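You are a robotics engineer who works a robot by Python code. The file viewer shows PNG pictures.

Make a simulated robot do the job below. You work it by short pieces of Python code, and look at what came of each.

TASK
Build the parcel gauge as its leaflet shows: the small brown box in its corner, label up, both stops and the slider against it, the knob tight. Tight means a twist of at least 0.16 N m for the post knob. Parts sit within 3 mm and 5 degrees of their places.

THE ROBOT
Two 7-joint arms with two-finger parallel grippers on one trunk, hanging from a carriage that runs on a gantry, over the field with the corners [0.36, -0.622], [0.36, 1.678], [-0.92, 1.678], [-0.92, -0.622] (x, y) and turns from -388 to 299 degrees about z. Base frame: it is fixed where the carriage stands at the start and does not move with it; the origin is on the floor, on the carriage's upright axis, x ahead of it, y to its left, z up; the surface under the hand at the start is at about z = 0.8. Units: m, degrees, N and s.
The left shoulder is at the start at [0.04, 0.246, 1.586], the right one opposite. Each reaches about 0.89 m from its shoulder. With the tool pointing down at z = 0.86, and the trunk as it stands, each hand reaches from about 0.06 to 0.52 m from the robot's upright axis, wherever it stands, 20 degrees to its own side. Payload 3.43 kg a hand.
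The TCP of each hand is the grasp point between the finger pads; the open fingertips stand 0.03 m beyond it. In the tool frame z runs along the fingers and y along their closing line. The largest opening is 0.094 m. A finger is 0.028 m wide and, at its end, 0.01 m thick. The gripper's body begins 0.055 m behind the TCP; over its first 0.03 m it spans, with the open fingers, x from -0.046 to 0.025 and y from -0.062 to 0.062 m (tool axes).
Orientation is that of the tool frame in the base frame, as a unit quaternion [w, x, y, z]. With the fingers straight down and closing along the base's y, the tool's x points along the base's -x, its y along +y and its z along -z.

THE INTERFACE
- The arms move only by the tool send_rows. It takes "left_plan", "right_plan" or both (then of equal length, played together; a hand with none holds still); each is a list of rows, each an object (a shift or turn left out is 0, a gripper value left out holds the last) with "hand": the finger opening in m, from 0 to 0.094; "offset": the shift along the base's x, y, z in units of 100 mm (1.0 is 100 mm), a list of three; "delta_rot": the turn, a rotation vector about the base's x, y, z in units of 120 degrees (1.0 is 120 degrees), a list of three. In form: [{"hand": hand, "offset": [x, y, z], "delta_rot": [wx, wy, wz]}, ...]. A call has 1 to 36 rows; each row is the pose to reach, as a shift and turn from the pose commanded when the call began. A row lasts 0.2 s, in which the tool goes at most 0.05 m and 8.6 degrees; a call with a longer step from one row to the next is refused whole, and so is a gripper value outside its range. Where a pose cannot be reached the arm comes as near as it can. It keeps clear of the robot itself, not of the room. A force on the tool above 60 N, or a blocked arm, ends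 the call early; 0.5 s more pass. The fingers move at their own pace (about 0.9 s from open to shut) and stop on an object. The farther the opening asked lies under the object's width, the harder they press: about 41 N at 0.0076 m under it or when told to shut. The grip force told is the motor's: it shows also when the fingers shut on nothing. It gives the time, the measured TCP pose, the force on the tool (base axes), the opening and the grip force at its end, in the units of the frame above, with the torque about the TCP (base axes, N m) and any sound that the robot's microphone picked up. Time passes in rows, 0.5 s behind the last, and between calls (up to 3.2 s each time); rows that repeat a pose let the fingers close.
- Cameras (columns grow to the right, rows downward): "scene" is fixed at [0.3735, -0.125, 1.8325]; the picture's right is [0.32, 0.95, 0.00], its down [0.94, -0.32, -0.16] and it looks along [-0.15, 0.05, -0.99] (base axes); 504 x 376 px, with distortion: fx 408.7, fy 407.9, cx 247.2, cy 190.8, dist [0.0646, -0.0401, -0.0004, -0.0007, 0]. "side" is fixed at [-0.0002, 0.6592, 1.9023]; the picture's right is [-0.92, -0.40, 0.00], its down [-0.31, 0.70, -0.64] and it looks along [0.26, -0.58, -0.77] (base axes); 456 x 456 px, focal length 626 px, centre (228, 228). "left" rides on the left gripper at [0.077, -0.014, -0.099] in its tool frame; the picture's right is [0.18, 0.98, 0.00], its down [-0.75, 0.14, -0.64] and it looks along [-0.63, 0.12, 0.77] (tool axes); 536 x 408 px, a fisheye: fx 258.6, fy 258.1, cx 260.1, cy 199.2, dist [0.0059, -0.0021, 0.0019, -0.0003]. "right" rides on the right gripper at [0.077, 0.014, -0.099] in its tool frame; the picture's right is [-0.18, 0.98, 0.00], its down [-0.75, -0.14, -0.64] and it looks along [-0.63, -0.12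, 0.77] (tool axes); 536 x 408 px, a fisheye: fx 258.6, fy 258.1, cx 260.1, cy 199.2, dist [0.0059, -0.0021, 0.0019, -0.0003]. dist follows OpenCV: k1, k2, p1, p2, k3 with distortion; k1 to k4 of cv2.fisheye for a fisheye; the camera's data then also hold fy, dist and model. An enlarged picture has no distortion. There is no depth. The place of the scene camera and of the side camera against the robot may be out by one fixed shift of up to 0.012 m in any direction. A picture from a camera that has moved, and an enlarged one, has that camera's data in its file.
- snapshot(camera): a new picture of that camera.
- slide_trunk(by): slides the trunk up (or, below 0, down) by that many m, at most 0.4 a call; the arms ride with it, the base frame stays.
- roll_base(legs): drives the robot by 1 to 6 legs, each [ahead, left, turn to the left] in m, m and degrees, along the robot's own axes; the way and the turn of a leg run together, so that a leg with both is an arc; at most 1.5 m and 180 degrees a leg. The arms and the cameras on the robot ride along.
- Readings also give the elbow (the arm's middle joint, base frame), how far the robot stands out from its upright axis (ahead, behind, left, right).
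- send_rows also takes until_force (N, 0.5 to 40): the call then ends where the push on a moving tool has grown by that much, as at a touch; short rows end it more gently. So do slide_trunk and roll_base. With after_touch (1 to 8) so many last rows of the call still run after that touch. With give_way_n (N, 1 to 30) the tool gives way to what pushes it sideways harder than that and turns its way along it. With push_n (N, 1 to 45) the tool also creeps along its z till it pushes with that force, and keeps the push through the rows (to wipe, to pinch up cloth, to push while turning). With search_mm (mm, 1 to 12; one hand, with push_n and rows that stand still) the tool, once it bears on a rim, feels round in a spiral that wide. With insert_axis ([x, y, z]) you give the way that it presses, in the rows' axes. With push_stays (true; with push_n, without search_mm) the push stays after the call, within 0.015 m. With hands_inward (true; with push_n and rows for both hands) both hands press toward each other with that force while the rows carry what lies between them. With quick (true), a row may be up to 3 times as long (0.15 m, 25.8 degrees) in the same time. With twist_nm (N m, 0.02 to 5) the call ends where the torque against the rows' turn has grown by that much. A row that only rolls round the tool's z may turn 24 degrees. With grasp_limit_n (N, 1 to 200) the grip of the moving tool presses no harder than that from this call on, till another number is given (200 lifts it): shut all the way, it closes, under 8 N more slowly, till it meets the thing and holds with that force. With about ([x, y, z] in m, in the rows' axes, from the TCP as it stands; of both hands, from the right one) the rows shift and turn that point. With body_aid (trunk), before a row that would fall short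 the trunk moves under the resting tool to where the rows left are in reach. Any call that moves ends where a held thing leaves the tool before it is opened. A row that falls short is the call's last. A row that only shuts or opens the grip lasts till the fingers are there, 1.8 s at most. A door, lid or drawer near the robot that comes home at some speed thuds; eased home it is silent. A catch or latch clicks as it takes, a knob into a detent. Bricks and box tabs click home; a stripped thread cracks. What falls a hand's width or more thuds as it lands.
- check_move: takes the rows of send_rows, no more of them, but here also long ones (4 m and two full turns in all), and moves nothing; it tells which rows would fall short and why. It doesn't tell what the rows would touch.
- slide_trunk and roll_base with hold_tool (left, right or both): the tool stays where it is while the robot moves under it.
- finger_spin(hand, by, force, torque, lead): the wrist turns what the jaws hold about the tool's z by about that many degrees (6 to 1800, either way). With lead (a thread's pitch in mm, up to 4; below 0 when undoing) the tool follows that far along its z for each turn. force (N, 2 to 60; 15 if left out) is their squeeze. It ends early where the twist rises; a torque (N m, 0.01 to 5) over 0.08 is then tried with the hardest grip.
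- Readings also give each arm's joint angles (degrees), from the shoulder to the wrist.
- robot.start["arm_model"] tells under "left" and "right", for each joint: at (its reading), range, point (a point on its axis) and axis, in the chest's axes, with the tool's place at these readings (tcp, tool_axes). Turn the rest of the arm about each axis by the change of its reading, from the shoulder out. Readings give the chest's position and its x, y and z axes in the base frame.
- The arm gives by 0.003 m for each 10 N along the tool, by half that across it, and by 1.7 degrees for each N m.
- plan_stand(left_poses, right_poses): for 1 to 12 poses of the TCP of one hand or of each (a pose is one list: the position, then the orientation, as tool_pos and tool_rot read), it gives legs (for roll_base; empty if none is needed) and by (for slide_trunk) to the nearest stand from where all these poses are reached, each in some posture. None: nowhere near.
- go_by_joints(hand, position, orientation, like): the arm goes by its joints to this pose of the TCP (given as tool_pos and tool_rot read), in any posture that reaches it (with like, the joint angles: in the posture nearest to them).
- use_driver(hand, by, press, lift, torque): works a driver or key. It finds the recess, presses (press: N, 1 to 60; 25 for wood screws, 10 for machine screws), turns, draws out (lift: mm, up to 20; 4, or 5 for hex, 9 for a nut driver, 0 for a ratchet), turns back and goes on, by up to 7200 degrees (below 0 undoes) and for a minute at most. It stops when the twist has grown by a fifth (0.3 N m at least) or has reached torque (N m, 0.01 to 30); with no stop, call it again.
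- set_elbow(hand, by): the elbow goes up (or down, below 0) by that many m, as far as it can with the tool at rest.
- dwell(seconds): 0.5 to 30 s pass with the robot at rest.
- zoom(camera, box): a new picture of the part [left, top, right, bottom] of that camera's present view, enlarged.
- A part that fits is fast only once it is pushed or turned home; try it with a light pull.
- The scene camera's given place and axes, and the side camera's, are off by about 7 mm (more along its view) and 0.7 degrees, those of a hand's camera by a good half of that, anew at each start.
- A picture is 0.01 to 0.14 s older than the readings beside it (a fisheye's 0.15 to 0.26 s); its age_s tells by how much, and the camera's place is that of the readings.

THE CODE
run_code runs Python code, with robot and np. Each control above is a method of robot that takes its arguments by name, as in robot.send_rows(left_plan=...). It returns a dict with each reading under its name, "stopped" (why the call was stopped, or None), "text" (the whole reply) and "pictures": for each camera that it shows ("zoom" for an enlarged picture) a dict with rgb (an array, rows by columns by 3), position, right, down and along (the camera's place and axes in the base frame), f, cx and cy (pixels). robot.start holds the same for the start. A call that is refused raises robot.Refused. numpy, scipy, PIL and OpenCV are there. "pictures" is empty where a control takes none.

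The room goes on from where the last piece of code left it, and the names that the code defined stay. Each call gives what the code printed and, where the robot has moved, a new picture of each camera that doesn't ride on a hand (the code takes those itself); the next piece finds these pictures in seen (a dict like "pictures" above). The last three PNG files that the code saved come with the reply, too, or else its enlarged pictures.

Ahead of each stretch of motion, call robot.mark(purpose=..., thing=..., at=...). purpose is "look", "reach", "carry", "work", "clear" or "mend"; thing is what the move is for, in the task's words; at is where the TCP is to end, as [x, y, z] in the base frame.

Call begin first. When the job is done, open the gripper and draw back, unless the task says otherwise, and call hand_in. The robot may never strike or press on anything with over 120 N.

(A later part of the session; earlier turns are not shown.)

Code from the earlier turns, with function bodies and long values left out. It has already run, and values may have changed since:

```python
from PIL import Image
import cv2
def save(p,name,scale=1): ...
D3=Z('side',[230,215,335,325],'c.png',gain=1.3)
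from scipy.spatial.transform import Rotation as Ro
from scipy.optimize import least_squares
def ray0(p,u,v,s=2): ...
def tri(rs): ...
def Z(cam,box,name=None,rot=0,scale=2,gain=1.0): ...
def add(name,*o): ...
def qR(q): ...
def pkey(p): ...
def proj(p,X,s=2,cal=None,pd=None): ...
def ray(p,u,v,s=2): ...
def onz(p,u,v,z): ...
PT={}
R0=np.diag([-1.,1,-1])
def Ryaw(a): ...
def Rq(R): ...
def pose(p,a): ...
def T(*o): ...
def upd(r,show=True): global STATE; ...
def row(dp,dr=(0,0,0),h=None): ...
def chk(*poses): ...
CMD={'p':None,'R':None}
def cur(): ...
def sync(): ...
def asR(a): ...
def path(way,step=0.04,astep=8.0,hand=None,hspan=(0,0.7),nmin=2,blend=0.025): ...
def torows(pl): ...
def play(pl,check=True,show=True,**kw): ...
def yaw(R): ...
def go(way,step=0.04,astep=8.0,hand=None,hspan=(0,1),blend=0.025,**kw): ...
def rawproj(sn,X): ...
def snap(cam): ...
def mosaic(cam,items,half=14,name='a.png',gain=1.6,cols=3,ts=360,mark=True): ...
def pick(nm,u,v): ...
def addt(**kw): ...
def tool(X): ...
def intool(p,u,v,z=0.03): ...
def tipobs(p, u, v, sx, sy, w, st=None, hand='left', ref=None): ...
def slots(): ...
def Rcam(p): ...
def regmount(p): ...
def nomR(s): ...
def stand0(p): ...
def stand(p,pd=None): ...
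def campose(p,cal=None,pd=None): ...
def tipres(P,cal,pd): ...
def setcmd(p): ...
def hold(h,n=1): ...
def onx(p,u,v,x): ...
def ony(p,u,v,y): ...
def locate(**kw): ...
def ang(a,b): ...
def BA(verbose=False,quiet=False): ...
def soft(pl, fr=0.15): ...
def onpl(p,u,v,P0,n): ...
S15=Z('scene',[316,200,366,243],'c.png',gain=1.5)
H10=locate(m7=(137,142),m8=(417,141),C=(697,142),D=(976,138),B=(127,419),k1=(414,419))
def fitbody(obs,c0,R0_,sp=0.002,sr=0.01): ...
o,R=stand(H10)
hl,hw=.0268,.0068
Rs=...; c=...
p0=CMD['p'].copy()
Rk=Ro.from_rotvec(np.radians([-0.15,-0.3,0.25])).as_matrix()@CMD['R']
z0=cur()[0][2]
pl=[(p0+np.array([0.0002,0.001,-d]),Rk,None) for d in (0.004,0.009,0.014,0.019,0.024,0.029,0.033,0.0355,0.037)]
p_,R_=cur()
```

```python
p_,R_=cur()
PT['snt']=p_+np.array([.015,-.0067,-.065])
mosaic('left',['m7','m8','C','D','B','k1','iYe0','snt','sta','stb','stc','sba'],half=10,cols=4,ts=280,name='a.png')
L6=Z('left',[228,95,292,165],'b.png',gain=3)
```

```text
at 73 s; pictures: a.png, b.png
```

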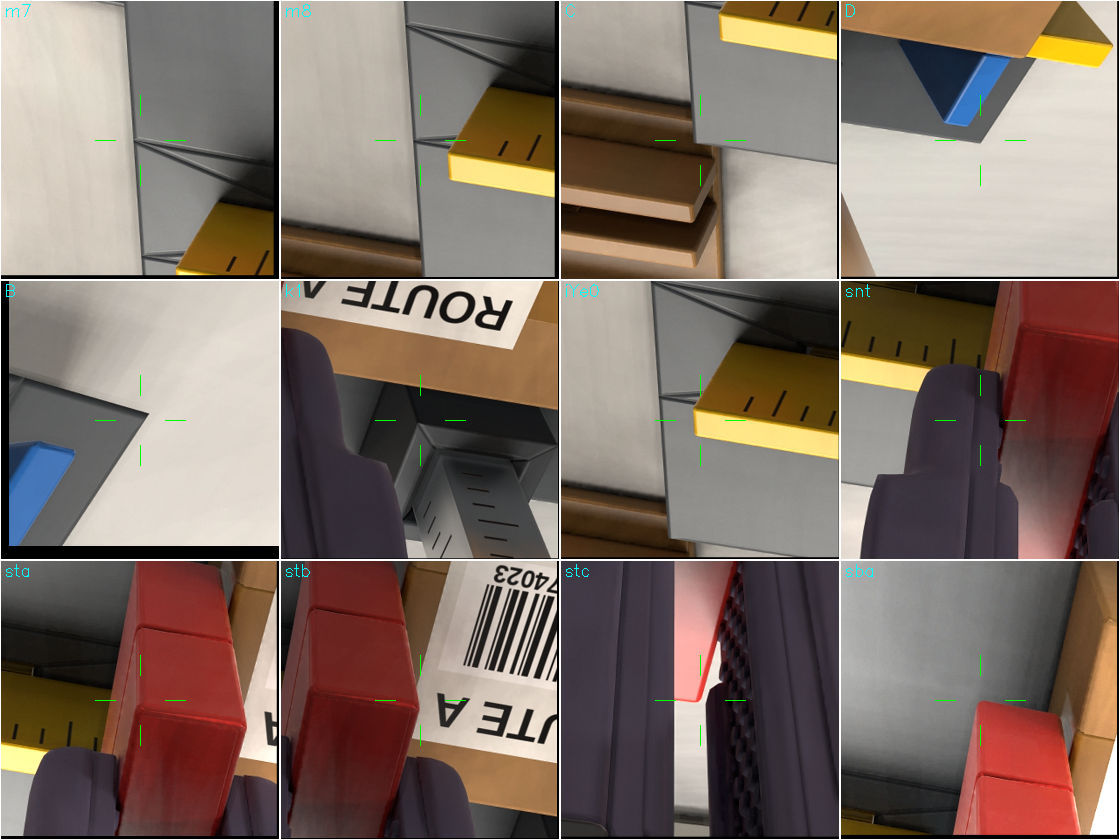

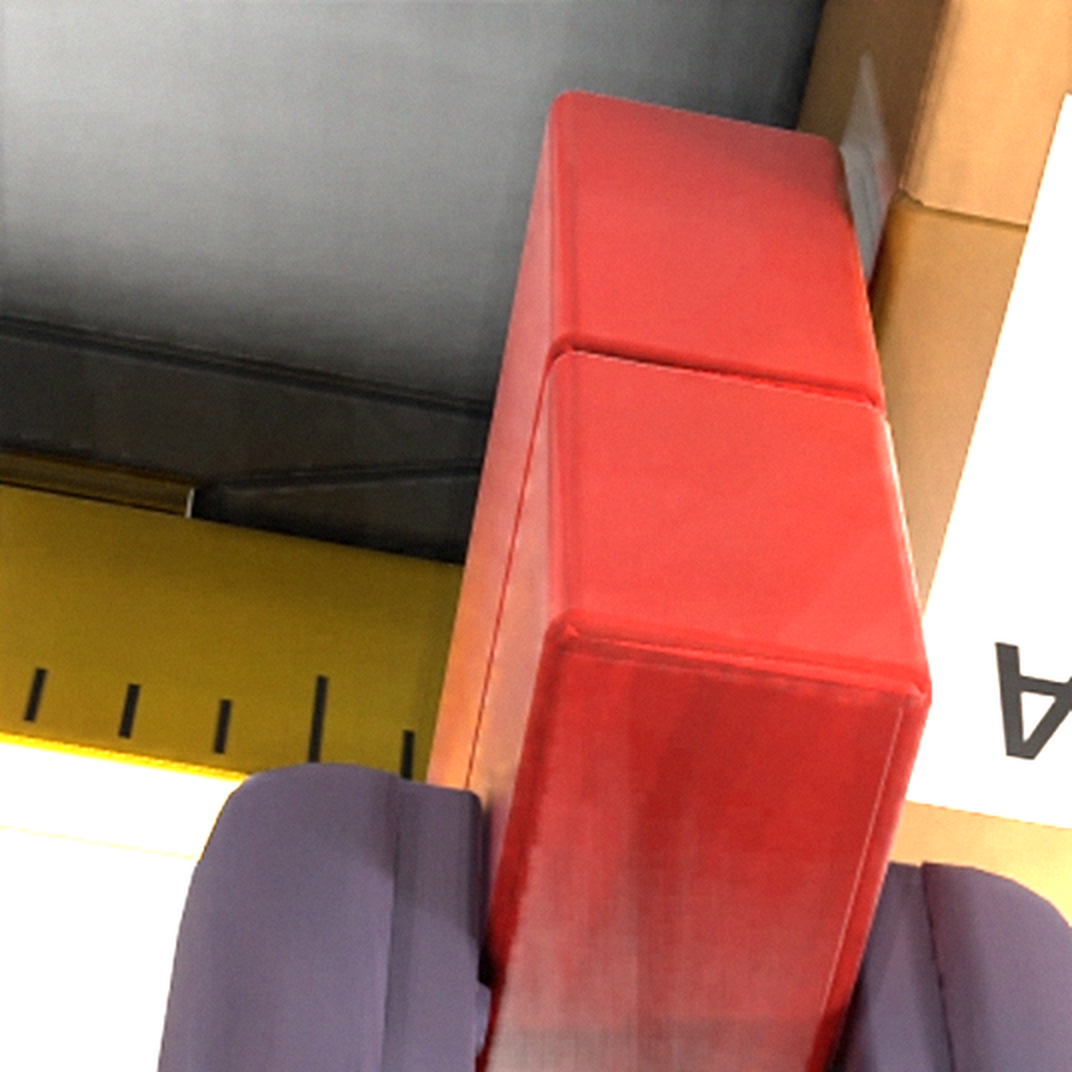

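```python
H11=locate(m7=(135,141),m8=(414,141),C=(694,143),D=(981,143),B=(149,414),k1=(419,425))
o,R=stand(H11); hl,hw=.027,.007
c,Rs=fitbody([((-hl,-hw,0),pick('sta',134,704)),((-hl,hw,0),pick('stb',418,707)),((hl,hw,0),pick('stc',699,702)),((-hl,-hw,-.054),pick('sba',977,700)),((-hl,hw,-.054),pick('sba',1061,715)),((-hl,-hw,-.024),pick('sta',135,626)),((-hl,hw,-.024),pick('sta',233,644))],o+[0,0,-.0193],R@R0.T,sp=np.array([.002,.002,.0007]))
print(c,np.degrees(Ro.from_matrix(Rs).as_rotvec()),'notch bottom',c+Rs@[.015,0,-.054],'face',c+Rs@[-hl,hw,-.054],c+Rs@[hl,hw,-.054])
print('rail',onz(*pick('iYe0',695,421),.8464),'near edge',onz(L6,0,740,.8464),onz(L6,240,777,.8464),'far edge',onz(L6,0,828,.8464),onz(L6,190,858,.8464))
a=np.clip(D3['rgb'][85:210,228:362].astype(float)*1.5,0,255).astype(np.uint8)
Image.fromarray(cv2.resize(a,None,fx=8,fy=8,interpolation=cv2.INTER_CUBIC)).save('a.png')
```

```text
stand [0.3653 0.1057 0.92  ] yaw 0.06 z [ 0.0019 -0.0015 -1.    ] shift [ 0.3115  0.6362 -1.7663] res mm 0.3888992718127336
 fit res mm 0.18819006450602216
[0.3657 0.1055 0.9007] [0.0868 0.6311 0.0068] notch bottom [0.3801 0.1055 0.8465] face [0.3381 0.1125 0.847 ] [0.3921 0.1125 0.8464]
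rail [0.3782 0.0392 0.8464] near edge [0.3762 0.0764 0.8464] [0.376  0.089  0.8464] far edge [0.3813 0.0769 0.8464] [0.3812 0.087  0.8464]
at 73 s; pictures: a.png
```

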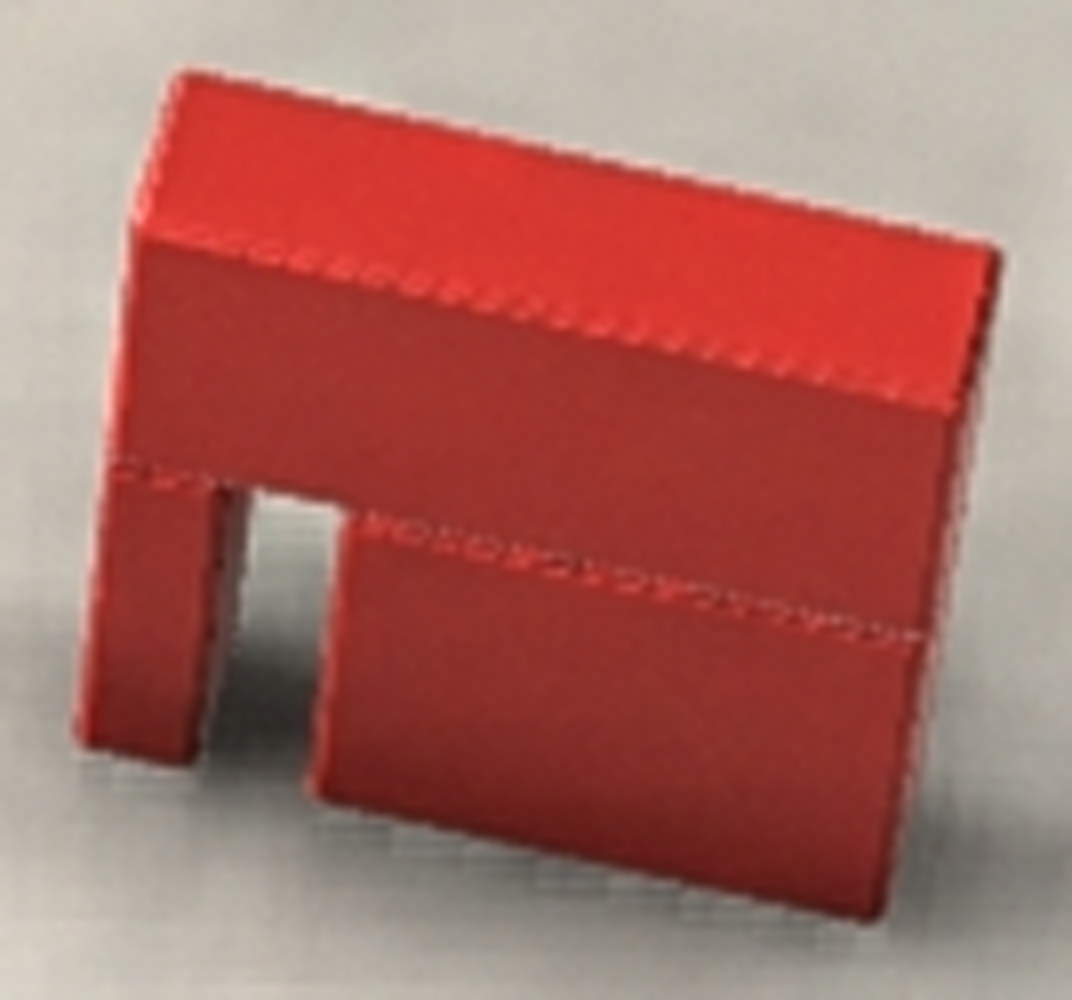

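```python
p0=CMD['p'].copy(); Rk=CMD['R'].copy(); z0=cur()[0][2]
pl=[(p0+np.array([-0.0014,0.0003,-d]),Rk,None) for d in (-0.0005,0.002,0.007,0.012,0.017,0.022,0.027,0.031,0.034)]
r=play(pl,until_force=8)
print(cur()[0][2]-z0)
p_,R_=cur()
for nm,d in dict(ta=(-.027,-.0067,-.0193),tb=(-.027,.0067,-.0193),tc=(.027,.0067,-.0193),ba=(-.027,-.0067,-.0733),bb=(-.027,.0067,-.0733)).items(): PT['s'+nm]=p_+np.array(d)
mosaic('left',['m7','scr1','iYe0','stb','sbb','stc'],half=14,cols=3,ts=330,name='a.png')
```

```text
time_s: 75.5 | left_tool_pos: [0.3644, 0.1056, 0.8909] | left_tool_rot: [0.003, -0.002, 1.0, -0.003] | left_contact_force: [0.3, 0.0, 0.6] | left_torque: [-0.02, 0.03, 0.0] | left_grip_width: 0.013 | left_grasp_force: 28.2 | left_joint angles: [30.9, 44.4, -71.2, 83.7, -54.9, -34.3, 111.2] | left joints allow a turn about the tool's z of: [320.0, -220.0] | chest position: [-0.0002, -0.169, 1.5164] | stopped in row 9 (left hand): the force on the tool changed by as much as was asked; the commanded pose now lies on the row's line, as far along as the tool got
STOPPED stopped in row 9 (left hand): the force on the tool changed by as much as was asked; the commanded pose now lies on the row's line, as far along as the tool got
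  err mm [0. 0. 0.] deg [0. 0. 0.] yaw 0.23
-0.03059999999999996
at 76 s; pictures: scene, side, a.png
```

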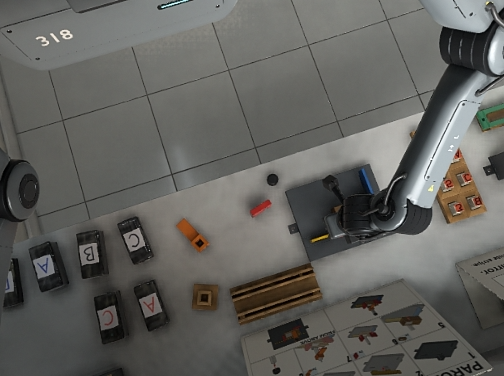

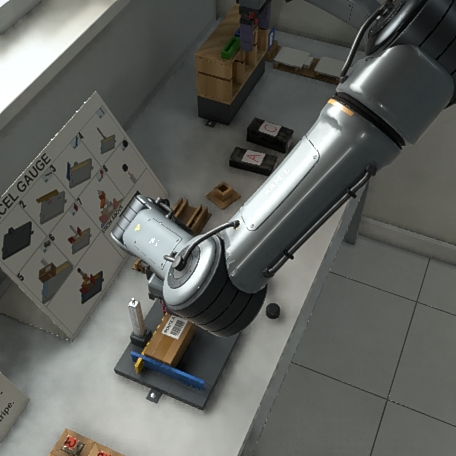

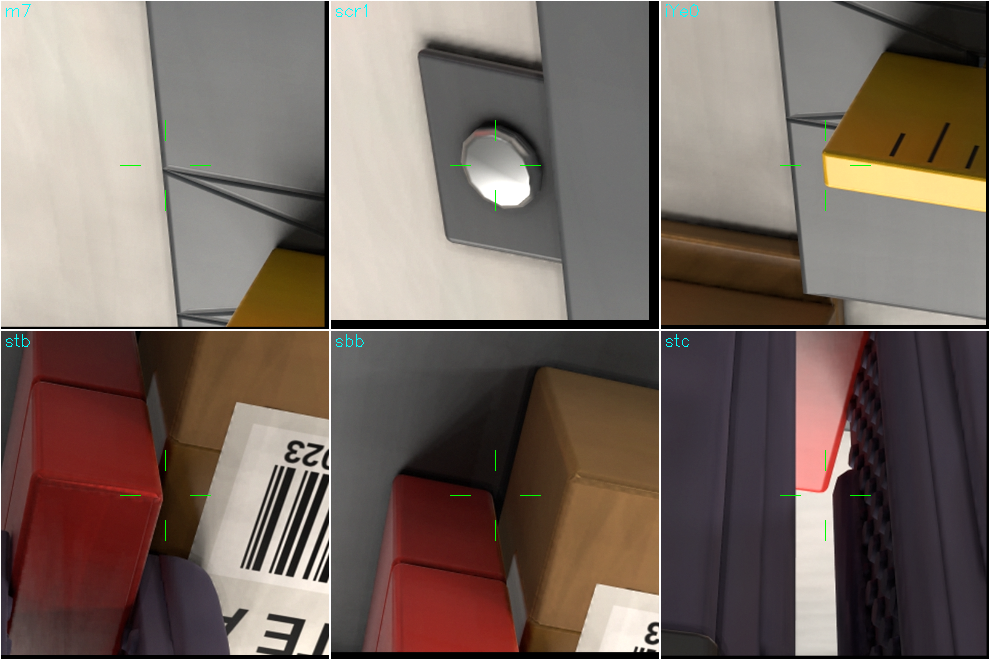

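```python
p0=CMD['p'].copy(); Rk=CMD['R'].copy()
robot.mark(purpose='work',thing='stop',at=[float(p0[0]),float(p0[1]+.002),float(p0[2])])
r=play([(p0+np.array([0,d,0]),Rk,None) for d in (0.001,0.002,0.003,0.004)],until_force=4)
p_,R_=cur()
for nm,d in dict(ta=(-.027,-.0067,-.0193),tb=(-.027,.0067,-.0193),tc=(.027,.0067,-.0193),ba=(-.027,-.0067,-.0733),bb=(-.027,.0067,-.0733)).items(): PT['s'+nm]=p_+np.array(d)
mosaic('left',['m7','scr1','iYe0','stb','sbb','stc'],half=14,cols=3,ts=330,name='a.png')
```

```text
time_s: 76.5 | left_tool_pos: [0.3634, 0.1079, 0.8915] | left_tool_rot: [0.003, -0.003, 1.0, -0.004] | left_contact_force: [1.3, -1.9, 1.2] | left_torque: [-0.1, -0.02, 0.0] | left_grip_width: 0.013 | left_grasp_force: 28.5 | left_joint angles: [30.7, 44.7, -71.1, 83.8, -54.7, -33.9, 110.9] | left joints allow a turn about the tool's z of: [320.0, -220.0] | chest position: [-0.0003, -0.1694, 1.5165]
  err mm [-1.  -1.7  0.6] deg [-0.1149  0.0001  0.1142] yaw 0.34
at 77 s; pictures: scene, side, a.png
```

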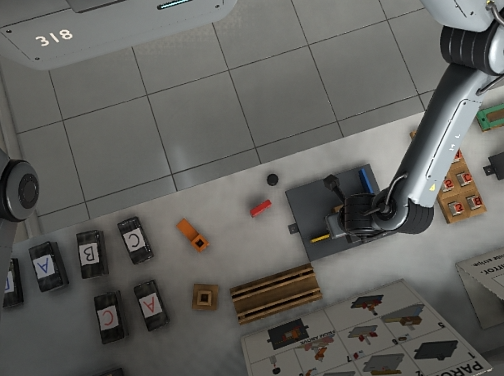

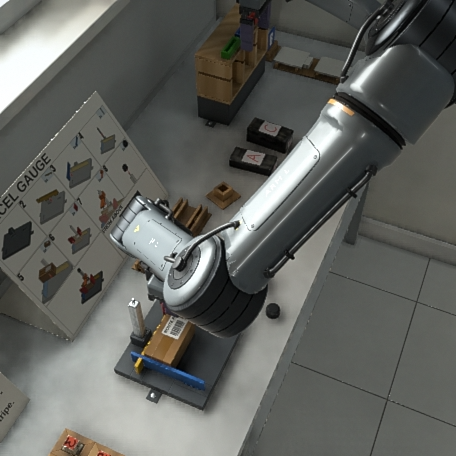

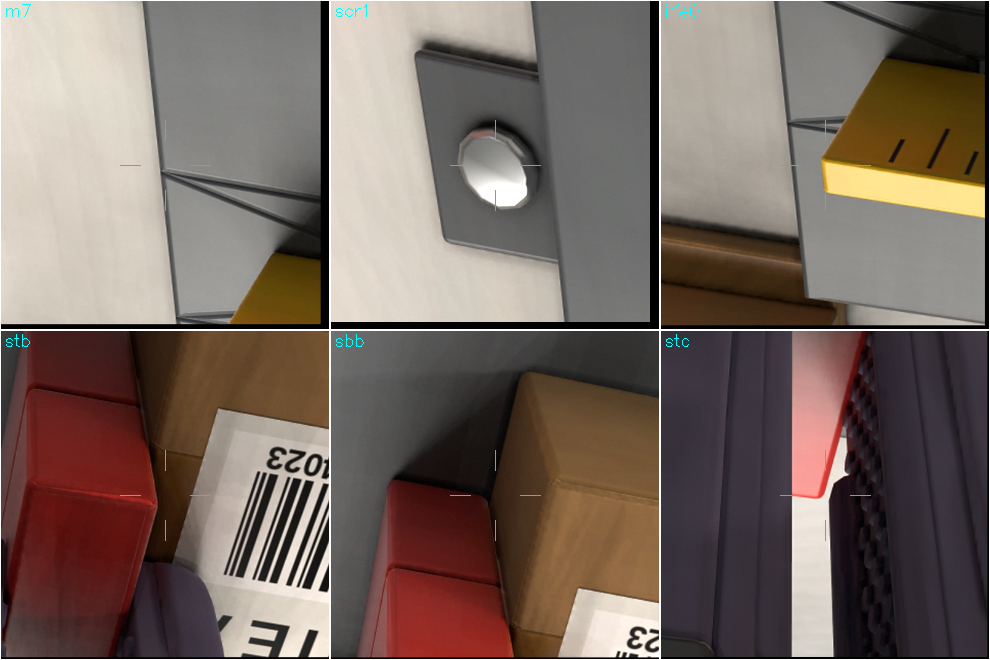

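```python
s2=np.mean([PT[k] for k in('r2a','r2b','r2c','r2d')],0); a2=np.mean([ang('r2a','r2b'),ang('r2d','r2c')])-180; print(s2,a2)
p0=CMD['p'].copy()
robot.mark(purpose='clear',thing='stop',at=[float(p0[0]),float(p0[1]),0.92])
r=play(hold(0.034),check=False)
CMD['p']=(CMD['p']+cur()[0])/2; p0=CMD['p'].copy()
robot.mark(purpose='reach',thing='stop',at=[float(s2[0]),float(s2[1]),0.873])
pl=soft(path([([p0[0],p0[1],0.922],0),([0.34,0.06,0.928],-12),([s2[0],s2[1],0.922],a2),([s2[0],s2[1],0.897],a2)],step=0.035,blend=0.014))
r=play(pl)
if r:
    mosaic('left',['r2a','r2b','r2c','r2d','knob','sl2'],half=10,cols=3,ts=280,name='a.png')
    S16=Z('scene',[322,190,392,250],'b.png',gain=1.4)
    D22=Z('side',[120,290,215,385],'c.png',gain=1.6)
```

```text
[ 0.2641 -0.0522  0.8535] -75.72305390323577
time_s: 77.4 | left_tool_pos: [0.3636, 0.1098, 0.8903] | left_tool_rot: [0.003, -0.003, 1.0, -0.004] | left_contact_force: [-0.4, -0.6, 0.2] | left_mean force: [-0.19, -1.21, 1.21] | left_torque: [-0.01, 0.01, 0.04] | left_grip_width: 0.0339 | left_grasp_force: 0.0 | left_joint angles: [30.6, 44.9, -71.2, 83.6, -54.4, -33.7, 110.6] | left joints allow a turn about the tool's z of: [320.0, -220.0] | chest position: [-0.0002, -0.169, 1.5165]
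  err mm [-0.8  0.2 -0.6] deg [-0.1149  0.0001  0.1142] yaw 0.34
time_s: 80.7 | left_tool_pos: [0.2637, -0.0519, 0.899] | left_tool_rot: [0.0, 0.613, 0.79, 0.002] | left_contact_force: [0.6, 0.0, -0.2] | left_torque: [0.0, 0.0, -0.03] | left_grip_width: 0.0339 | left_grasp_force: 0.0 | left_joint angles: [36.1, 30.8, -90.9, 94.7, -58.0, -46.8, 64.7] | left joints allow a turn about the tool's z of: [270.0, -280.0] | chest position: [-0.0002, -0.169, 1.5161]
  err mm [-0.4334  0.2561  2.    ] deg [ 0.181  -0.1407  0.1037] yaw -75.62
at 81 s; pictures: scene, side, a.png, b.png, c.png
```

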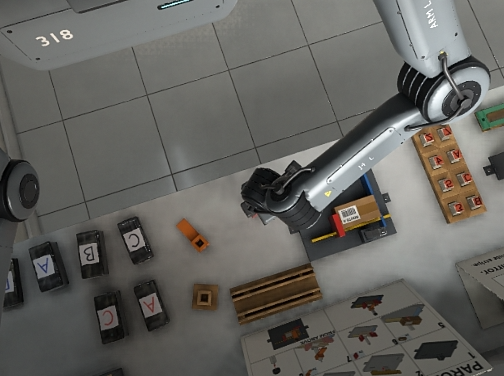

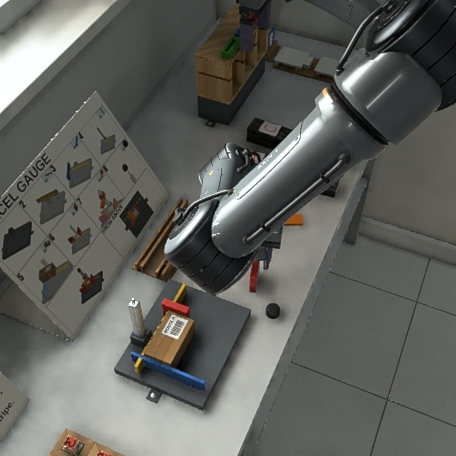

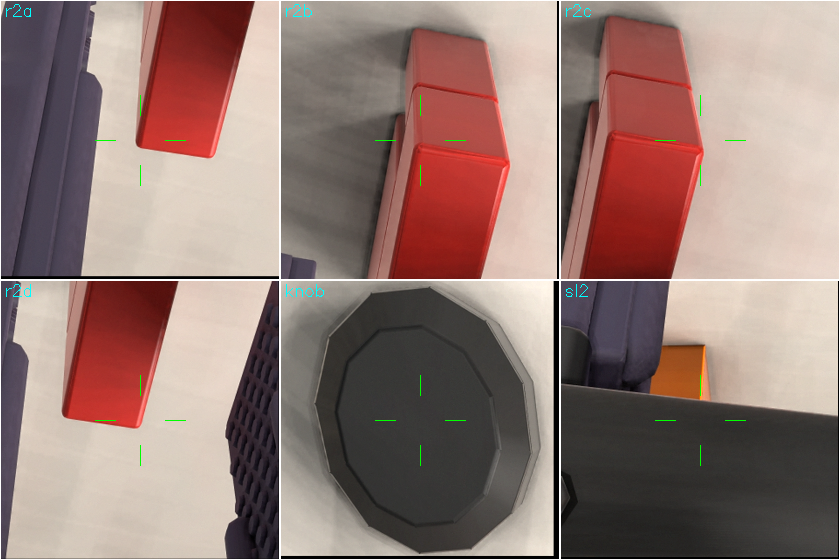

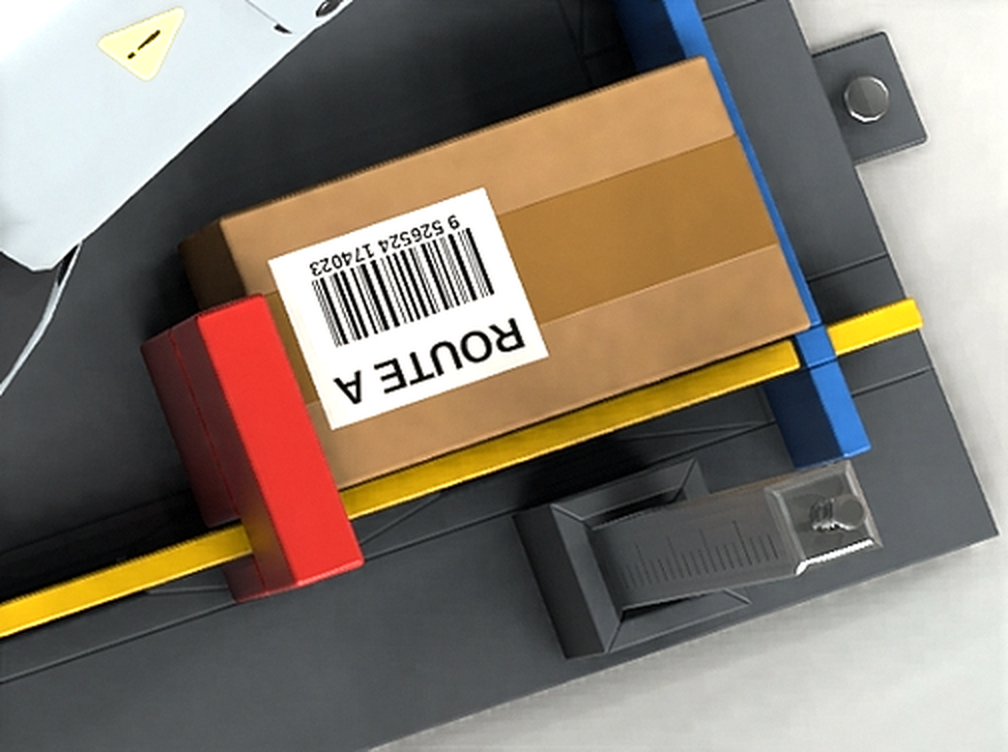

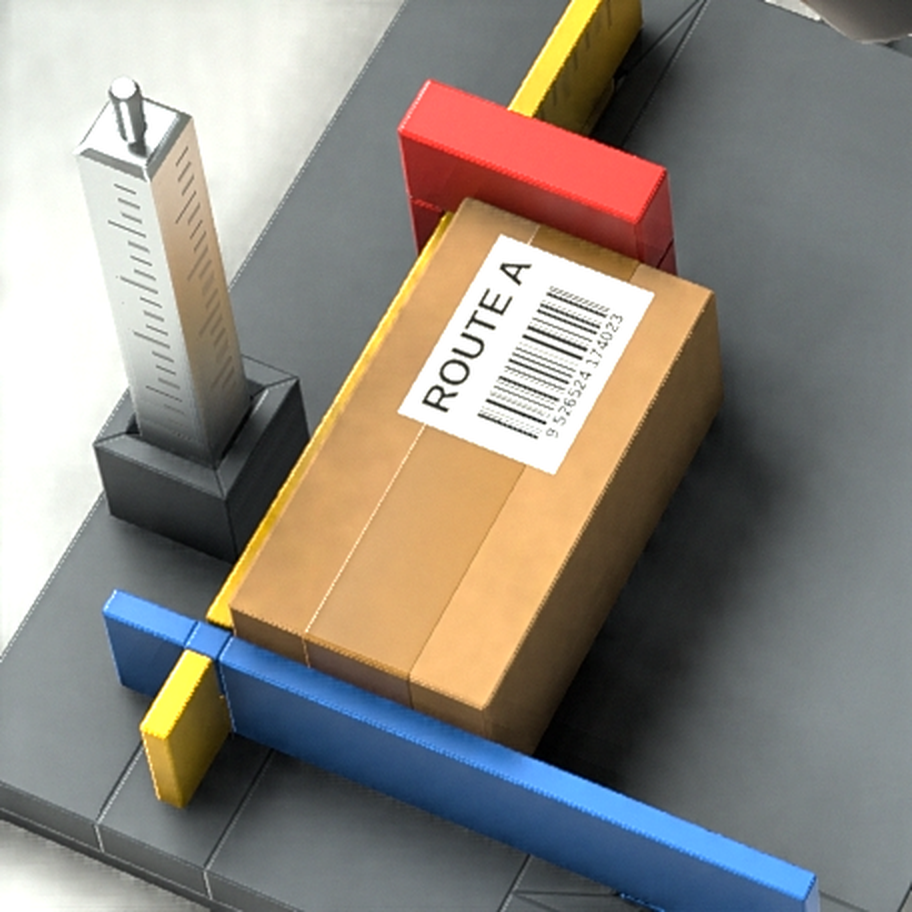

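```python
print('stop1',T((S16,263,293),(D22,638,223)),T((S16,365,565),(D22,398,129)),T((S16,199,314),(D22,667,170)),T((S16,296,587),(D22,429,80)),sep='\n')
print('box',T((S16,220,219),(D22,714,292)),T((S16,706,56),(D22,486,709)),T((S16,811,325),(D22,229,604)),sep='\n')
print('blue',onz(D22,811,884,.8464),onz(D22,109,600,.8464),onz(D22,500,753,.8464))
H12=locate(r2a=(136,146),r2b=(414,144),r2c=(703,151),r2d=(140,429),knob=(417,425))
CMD['p']=CMD['p']+0.7*(stand(H12)[0]-CMD['p'])
pl=soft(path([([s2[0],s2[1],0.8735],a2)],step=0.014),0.3)
pl.append((pl[-1][0],pl[-1][1],0.0))
r=play(pl)
```

```text
stop1
(array([0.3367, 0.1138, 0.8718]), [0.1, 0.1])
(array([0.3904, 0.1139, 0.8722]), [0.3, 0.3])
(array([0.3367, 0.1009, 0.8725]), [0.1, 0.1])
(array([0.3903, 0.1005, 0.8713]), [0.1, 0.1])
box
(array([0.3203, 0.1145, 0.8577]), [0.0, 0.0])
(array([0.3198, 0.2141, 0.8577]), [0.3, 0.3])
(array([0.3748, 0.2143, 0.8577]), [0.1, 0.1])
blue [0.2508 0.2164 0.8464] [0.4005 0.218  0.8464] [0.3164 0.2162 0.8464]
stand [ 0.2639 -0.0521  0.8974] yaw -75.6 z [ 0.003  0.003 -1.   ] shift [ 0.0577  0.5626 -1.3411] res mm 0.6559898386155687
time_s: 83.0 | left_tool_pos: [0.2637, -0.0525, 0.8734] | left_tool_rot: [0.0, 0.613, 0.79, 0.002] | left_contact_force: [0.1, -1.2, 0.5] | left_torque: [0.02, 0.0, 0.01] | left_grip_width: 0.0129 | left_grasp_force: 32.3 | left_joint angles: [35.9, 29.4, -93.6, 90.0, -52.3, -45.1, 60.6] | left joints allow a turn about the tool's z of: [270.0, -270.0] | chest position: [-0.0002, -0.169, 1.5168]
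  err mm [-0.4334 -0.3439 -0.1   ] deg [ 0.181  -0.1407  0.1037] yaw -75.62
at 83 s; pictures: scene, side
```

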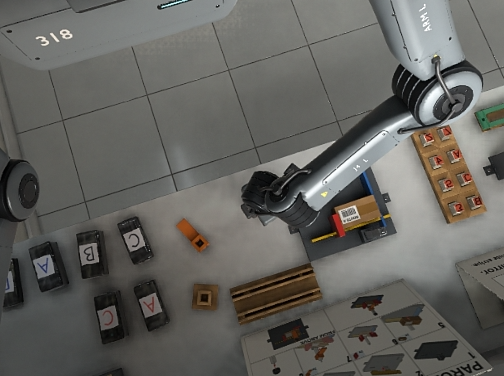

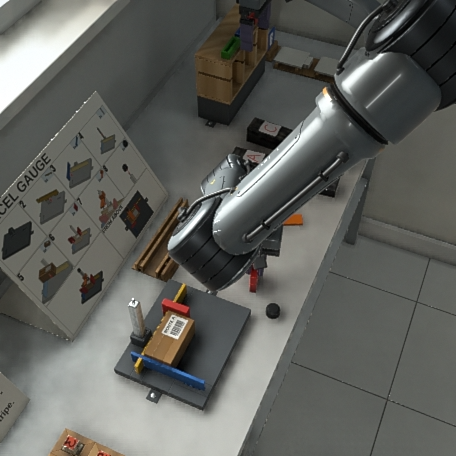

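```python
p0=CMD['p'].copy()
robot.mark(purpose='carry',thing='stop',at=[0.313,0.2018,0.891])
pl=soft(path([([p0[0],p0[1],0.942],a2),([0.3105,0.2018,0.946],-89.6),([0.3105,0.2018,0.9255],-89.6)],step=0.033,blend=0.014))
r=play(pl)
p_,R_=cur()
for nm,d in dict(ta=(-.0067,.027,-.0198),tb=(.0067,.027,-.0198),tc=(.0067,-.027,-.0198),ba=(-.0067,.027,-.0738),nt=(-.0067,.015,-.0738)).items(): PT['s'+nm]=p_+np.array(d)
mosaic('left',['B','D','A','k3','m6','snt','sta','stb','stc','sba'],half=10,cols=4,ts=280,name='a.png')
D23=Z('side',[145,335,205,395],'b.png',gain=1.6)
S17=Z('scene',[340,165,392,215],'c.png',gain=1.5)
```

```text
time_s: 86.1 | left_tool_pos: [0.3109, 0.2009, 0.924] | left_tool_rot: [0.001, 0.705, 0.709, 0.001] | left_contact_force: [-0.1, 0.2, 0.2] | left_torque: [-0.02, 0.01, -0.01] | left_grip_width: 0.0129 | left_grasp_force: 32.7 | left_joint angles: [41.5, 62.8, -91.2, 96.9, -45.5, -24.9, 24.4] | left joints allow a turn about the tool's z of: [210.0, -160.0] | chest position: [-0.0003, -0.1693, 1.5149]
  err mm [ 0.4 -0.9 -1.5] deg [ 0.0006 -0.1621 -0.0758] yaw -89.68
at 86 s; pictures: scene, side, a.png, b.png, c.png
```

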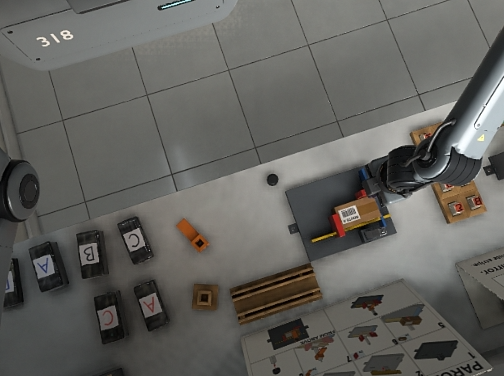

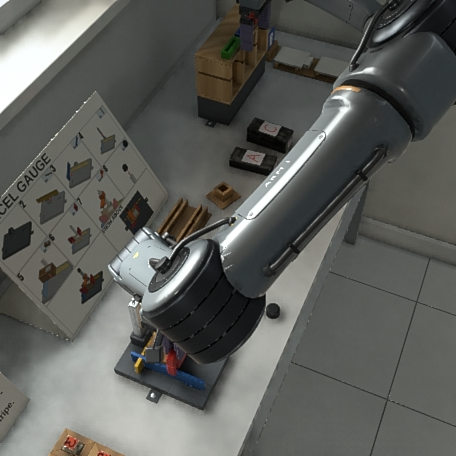

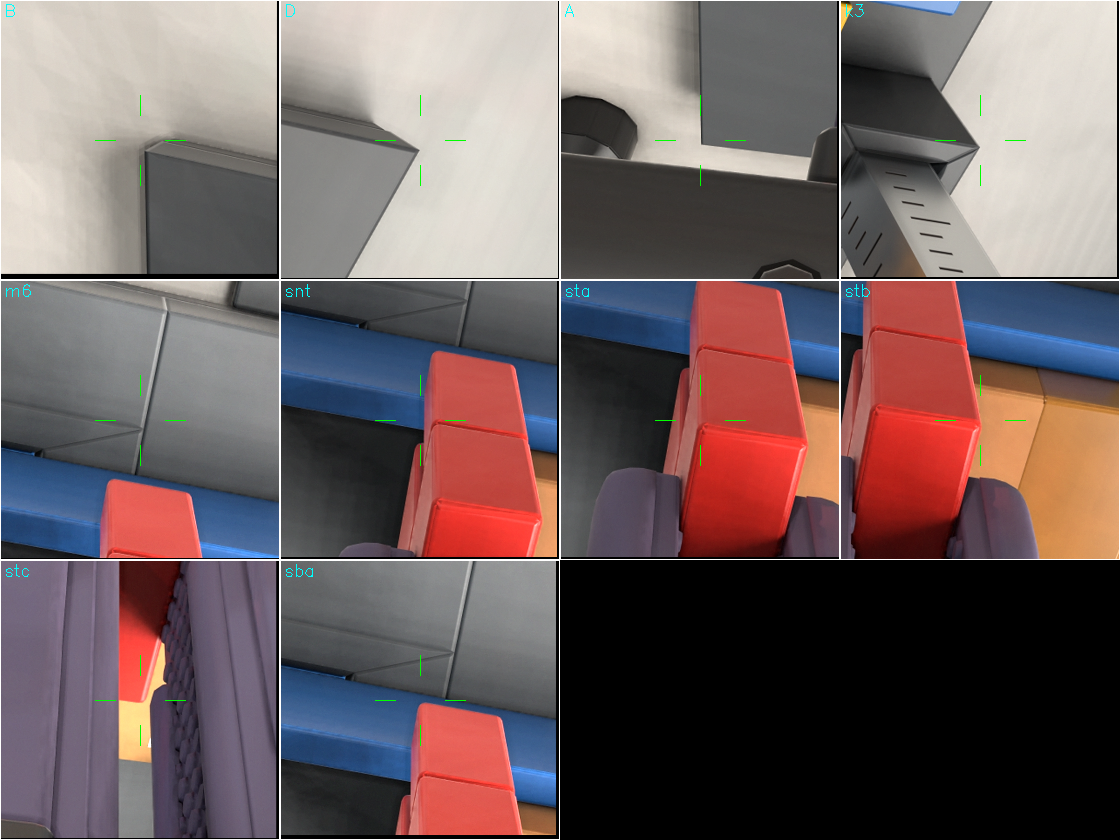

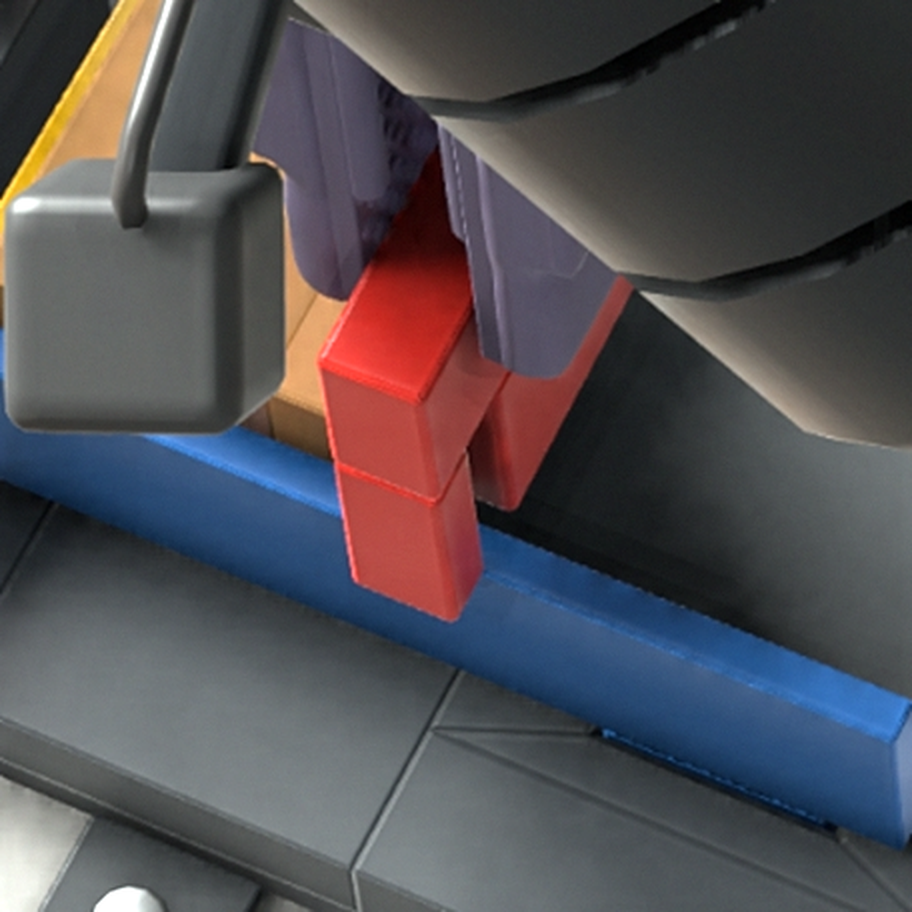

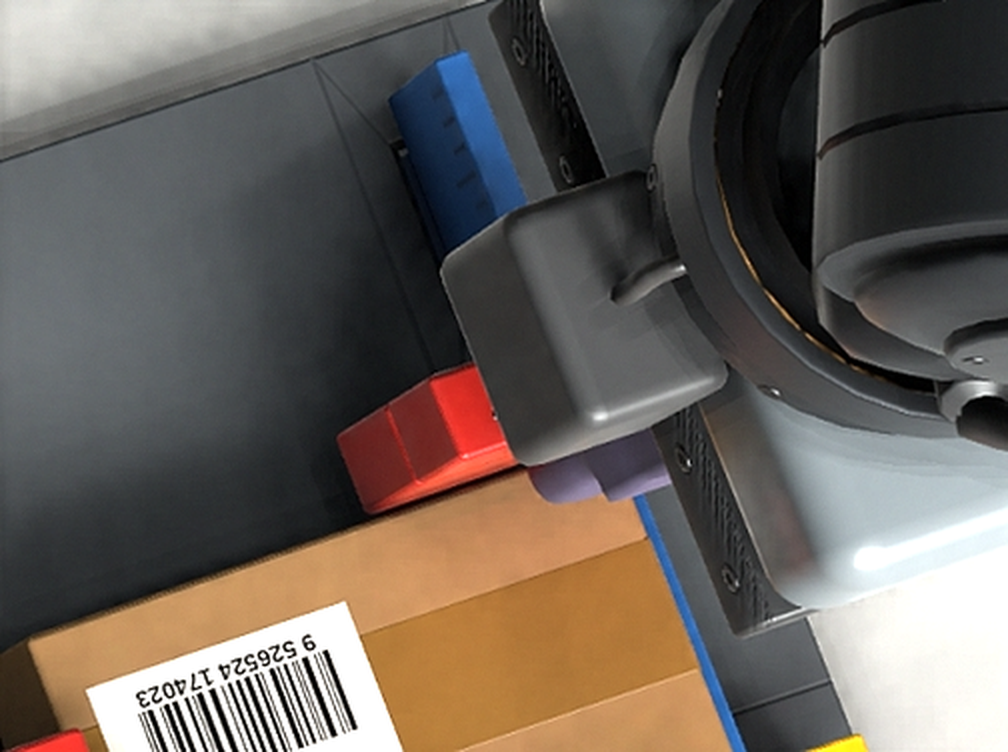

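```python
H13=locate(B=(144,151),D=(419,151),A=(702,144),k3=(979,148),m6=(141,428))
o,R=stand(H13); hl,hw=.0268,.0068
# body axes: x toward the notch end (+y of the base), y toward -x of the base
Rb=Ro.from_euler('z',90,degrees=True).as_matrix()
c,Rs=fitbody([((hl,hw,0),pick('sta',700,421)),((hl,-hw,0),pick('stb',979,423)),((-hl,-hw,0),pick('stc',143,702)),((hl,hw,-.054),pick('sba',420,703)),((hl,-hw,-.054),pick('sba',503,716)),
 ((hl,hw,0),(D23,421,402)),((hl,-hw,0),(D23,318,363)),((hl,hw,-.054),(D23,455,623)),((hl,-hw,-.054),(D23,352,583)),
 ((-hl,hw,0),(S17,429,375)),((-hl,-hw,0),(S17,463,458)),((-hl,hw,-.054),(S17,336,436)),((-hl,-hw,-.054),(S17,367,514))],o+[0,0,-.0198],Rb,sp=.003,sr=.02)
print(c,np.degrees(Ro.from_matrix(Rs@Rb.T).as_rotvec()),'notch bottom',c+Rs@[.0153,0,-.054],'face',c+Rs@[-hl,-hw,-.054],c+Rs@[hl,-hw,-.054])
zb_=(c+Rs@[.0153,0,-.054])[2]; xs=(c+Rs@[.0153,hw,-.054])[0]
print('notch edges',onz(D23,483,570,zb_),onz(D23,514,513,zb_),onz(*pick('snt',415,444),zb_))
print('rail',onz(D23,484,573,.8464),onz(D23,490,527,.8464),onz(*pick('snt',400,384),.8464),onz(*pick('snt',400,426),.8464),onz(S17,453,55,.8464),'box',onz(S17,400,508,.8577))
```

```text
stand [0.3108 0.2024 0.924 ] yaw -89.58 z [ 0.0011  0.0001 -1.    ] shift [-0.4482  1.4532 -0.1947] res mm 0.27312756607418437
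 fit res mm 0.6179324660248211
[0.3107 0.2023 0.9043] [-0.0592 -0.21    0.7231] notch bottom [0.3107 0.2175 0.8502] face [0.318  0.1755 0.8503] [0.3173 0.2291 0.8503]
notch edges [0.3037 0.2215 0.8502] [0.3037 0.2134 0.8502] [0.3035 0.2132 0.8502]
rail [0.3046 0.2202 0.8464] [0.3066 0.2145 0.8464] [0.2994 0.2214 0.8464] [0.3007 0.2143 0.8464] [0.2511 0.2169 0.8464] box [0.3193 0.1783 0.8577]
at 86 s; pictures: none, as the robot has not moved
```

```python
p0=CMD['p'].copy(); Rk=CMD['R'].copy(); z0=cur()[0][2]
pl=[(p0+np.array([0,0,-d]),Rk,None) for d in (0.003,0.007,0.012,0.017,0.022,0.027,0.031,0.034,0.036)]
r=play(pl,until_force=8)
print(cur()[0][2]-z0)
D24=Z('side',[145,335,205,395],'b.png',gain=1.6)
```

```text
time_s: 88.1 | left_tool_pos: [0.3088, 0.2015, 0.8919] | left_tool_rot: [0.0, 0.705, 0.709, 0.001] | left_contact_force: [-0.7, -0.3, 6.3] | left_torque: [0.04, 0.04, 0.03] | left_grip_width: 0.0129 | left_grasp_force: 32.7 | left_joint angles: [39.0, 59.1, -91.9, 90.6, -41.6, -24.0, 21.6] | left joints allow a turn about the tool's z of: [210.0, -320.0] | chest position: [-0.0002, -0.1689, 1.515]
  err mm [-1.7 -0.3  2.4] deg [ 0.0813 -0.0808 -0.0758] yaw -89.68
-0.03210000000000002
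at 88 s; pictures: scene, side, b.png
```

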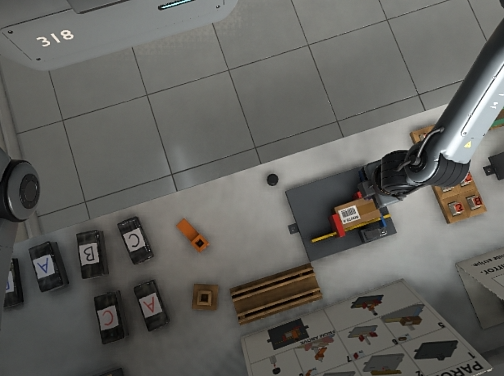

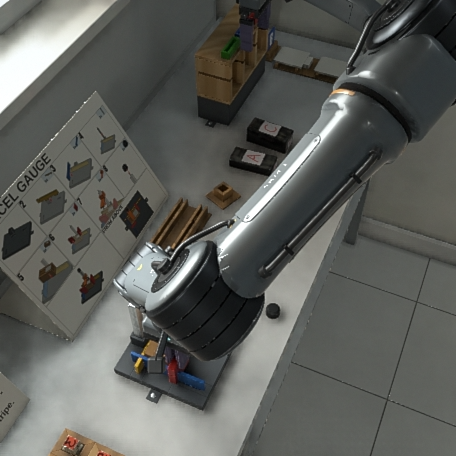

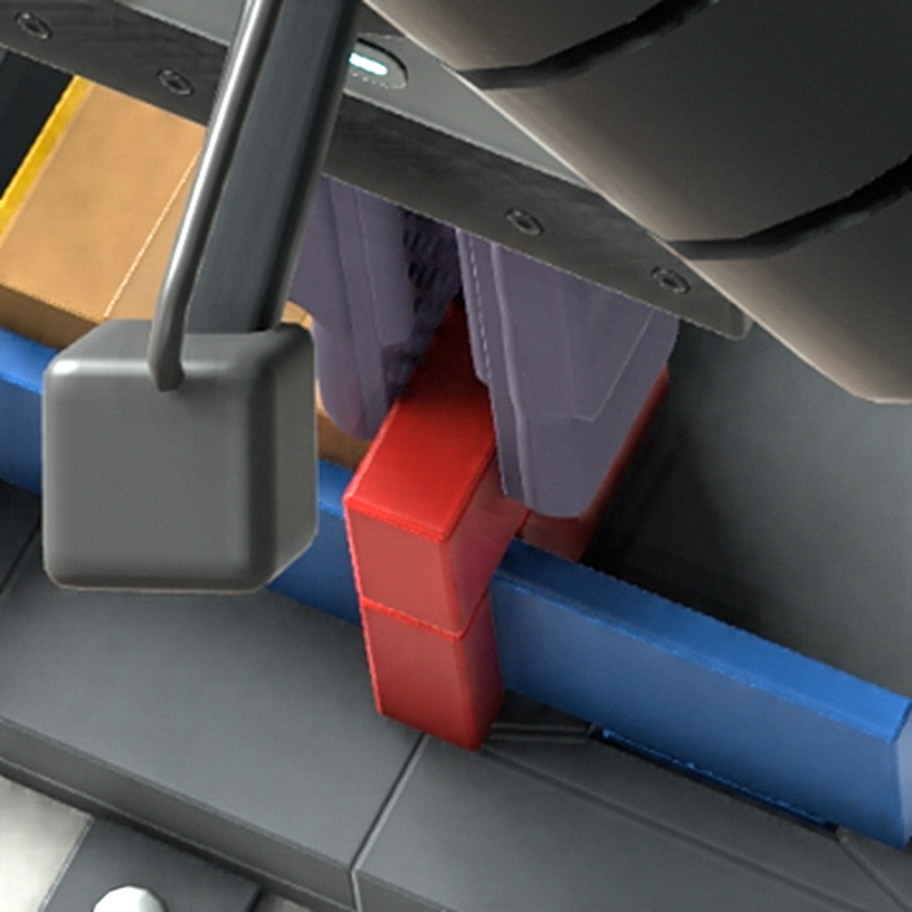

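```python
p0=CMD['p'].copy(); Rk=Ro.from_rotvec(np.radians([0,0,-0.35])).as_matrix()@CMD['R']
robot.mark(purpose='work',thing='stop',at=[0.313,float(p0[1]),0.892])
r=play([(p0+np.array([d,0,0.0019]),Rk,None) for d in (0.0008,0.002,0.0032,0.0044)],until_force=5)
D24=Z('side',[145,335,205,395],'b.png',gain=1.6)
S18=Z('scene',[340,170,392,220],'c.png',gain=1.5)
```

```text
time_s: 89.3 | left_tool_pos: [0.3135, 0.2017, 0.8923] | left_tool_rot: [-0.002, 0.705, 0.709, -0.001] | left_contact_force: [-3.0, 0.6, 1.7] | left_torque: [0.0, 0.13, -0.07] | left_grip_width: 0.0129 | left_grasp_force: 32.3 | left_joint angles: [39.3, 58.9, -91.7, 90.1, -42.1, -23.7, 21.5] | left joints allow a turn about the tool's z of: [210.0, -320.0] | chest position: [-0.0006, -0.1691, 1.5148]
  err mm [-1.4 -0.1  0.9] deg [0.0809 0.2432 0.2742] yaw -89.68
at 89 s; pictures: scene, side, b.png, c.png
```

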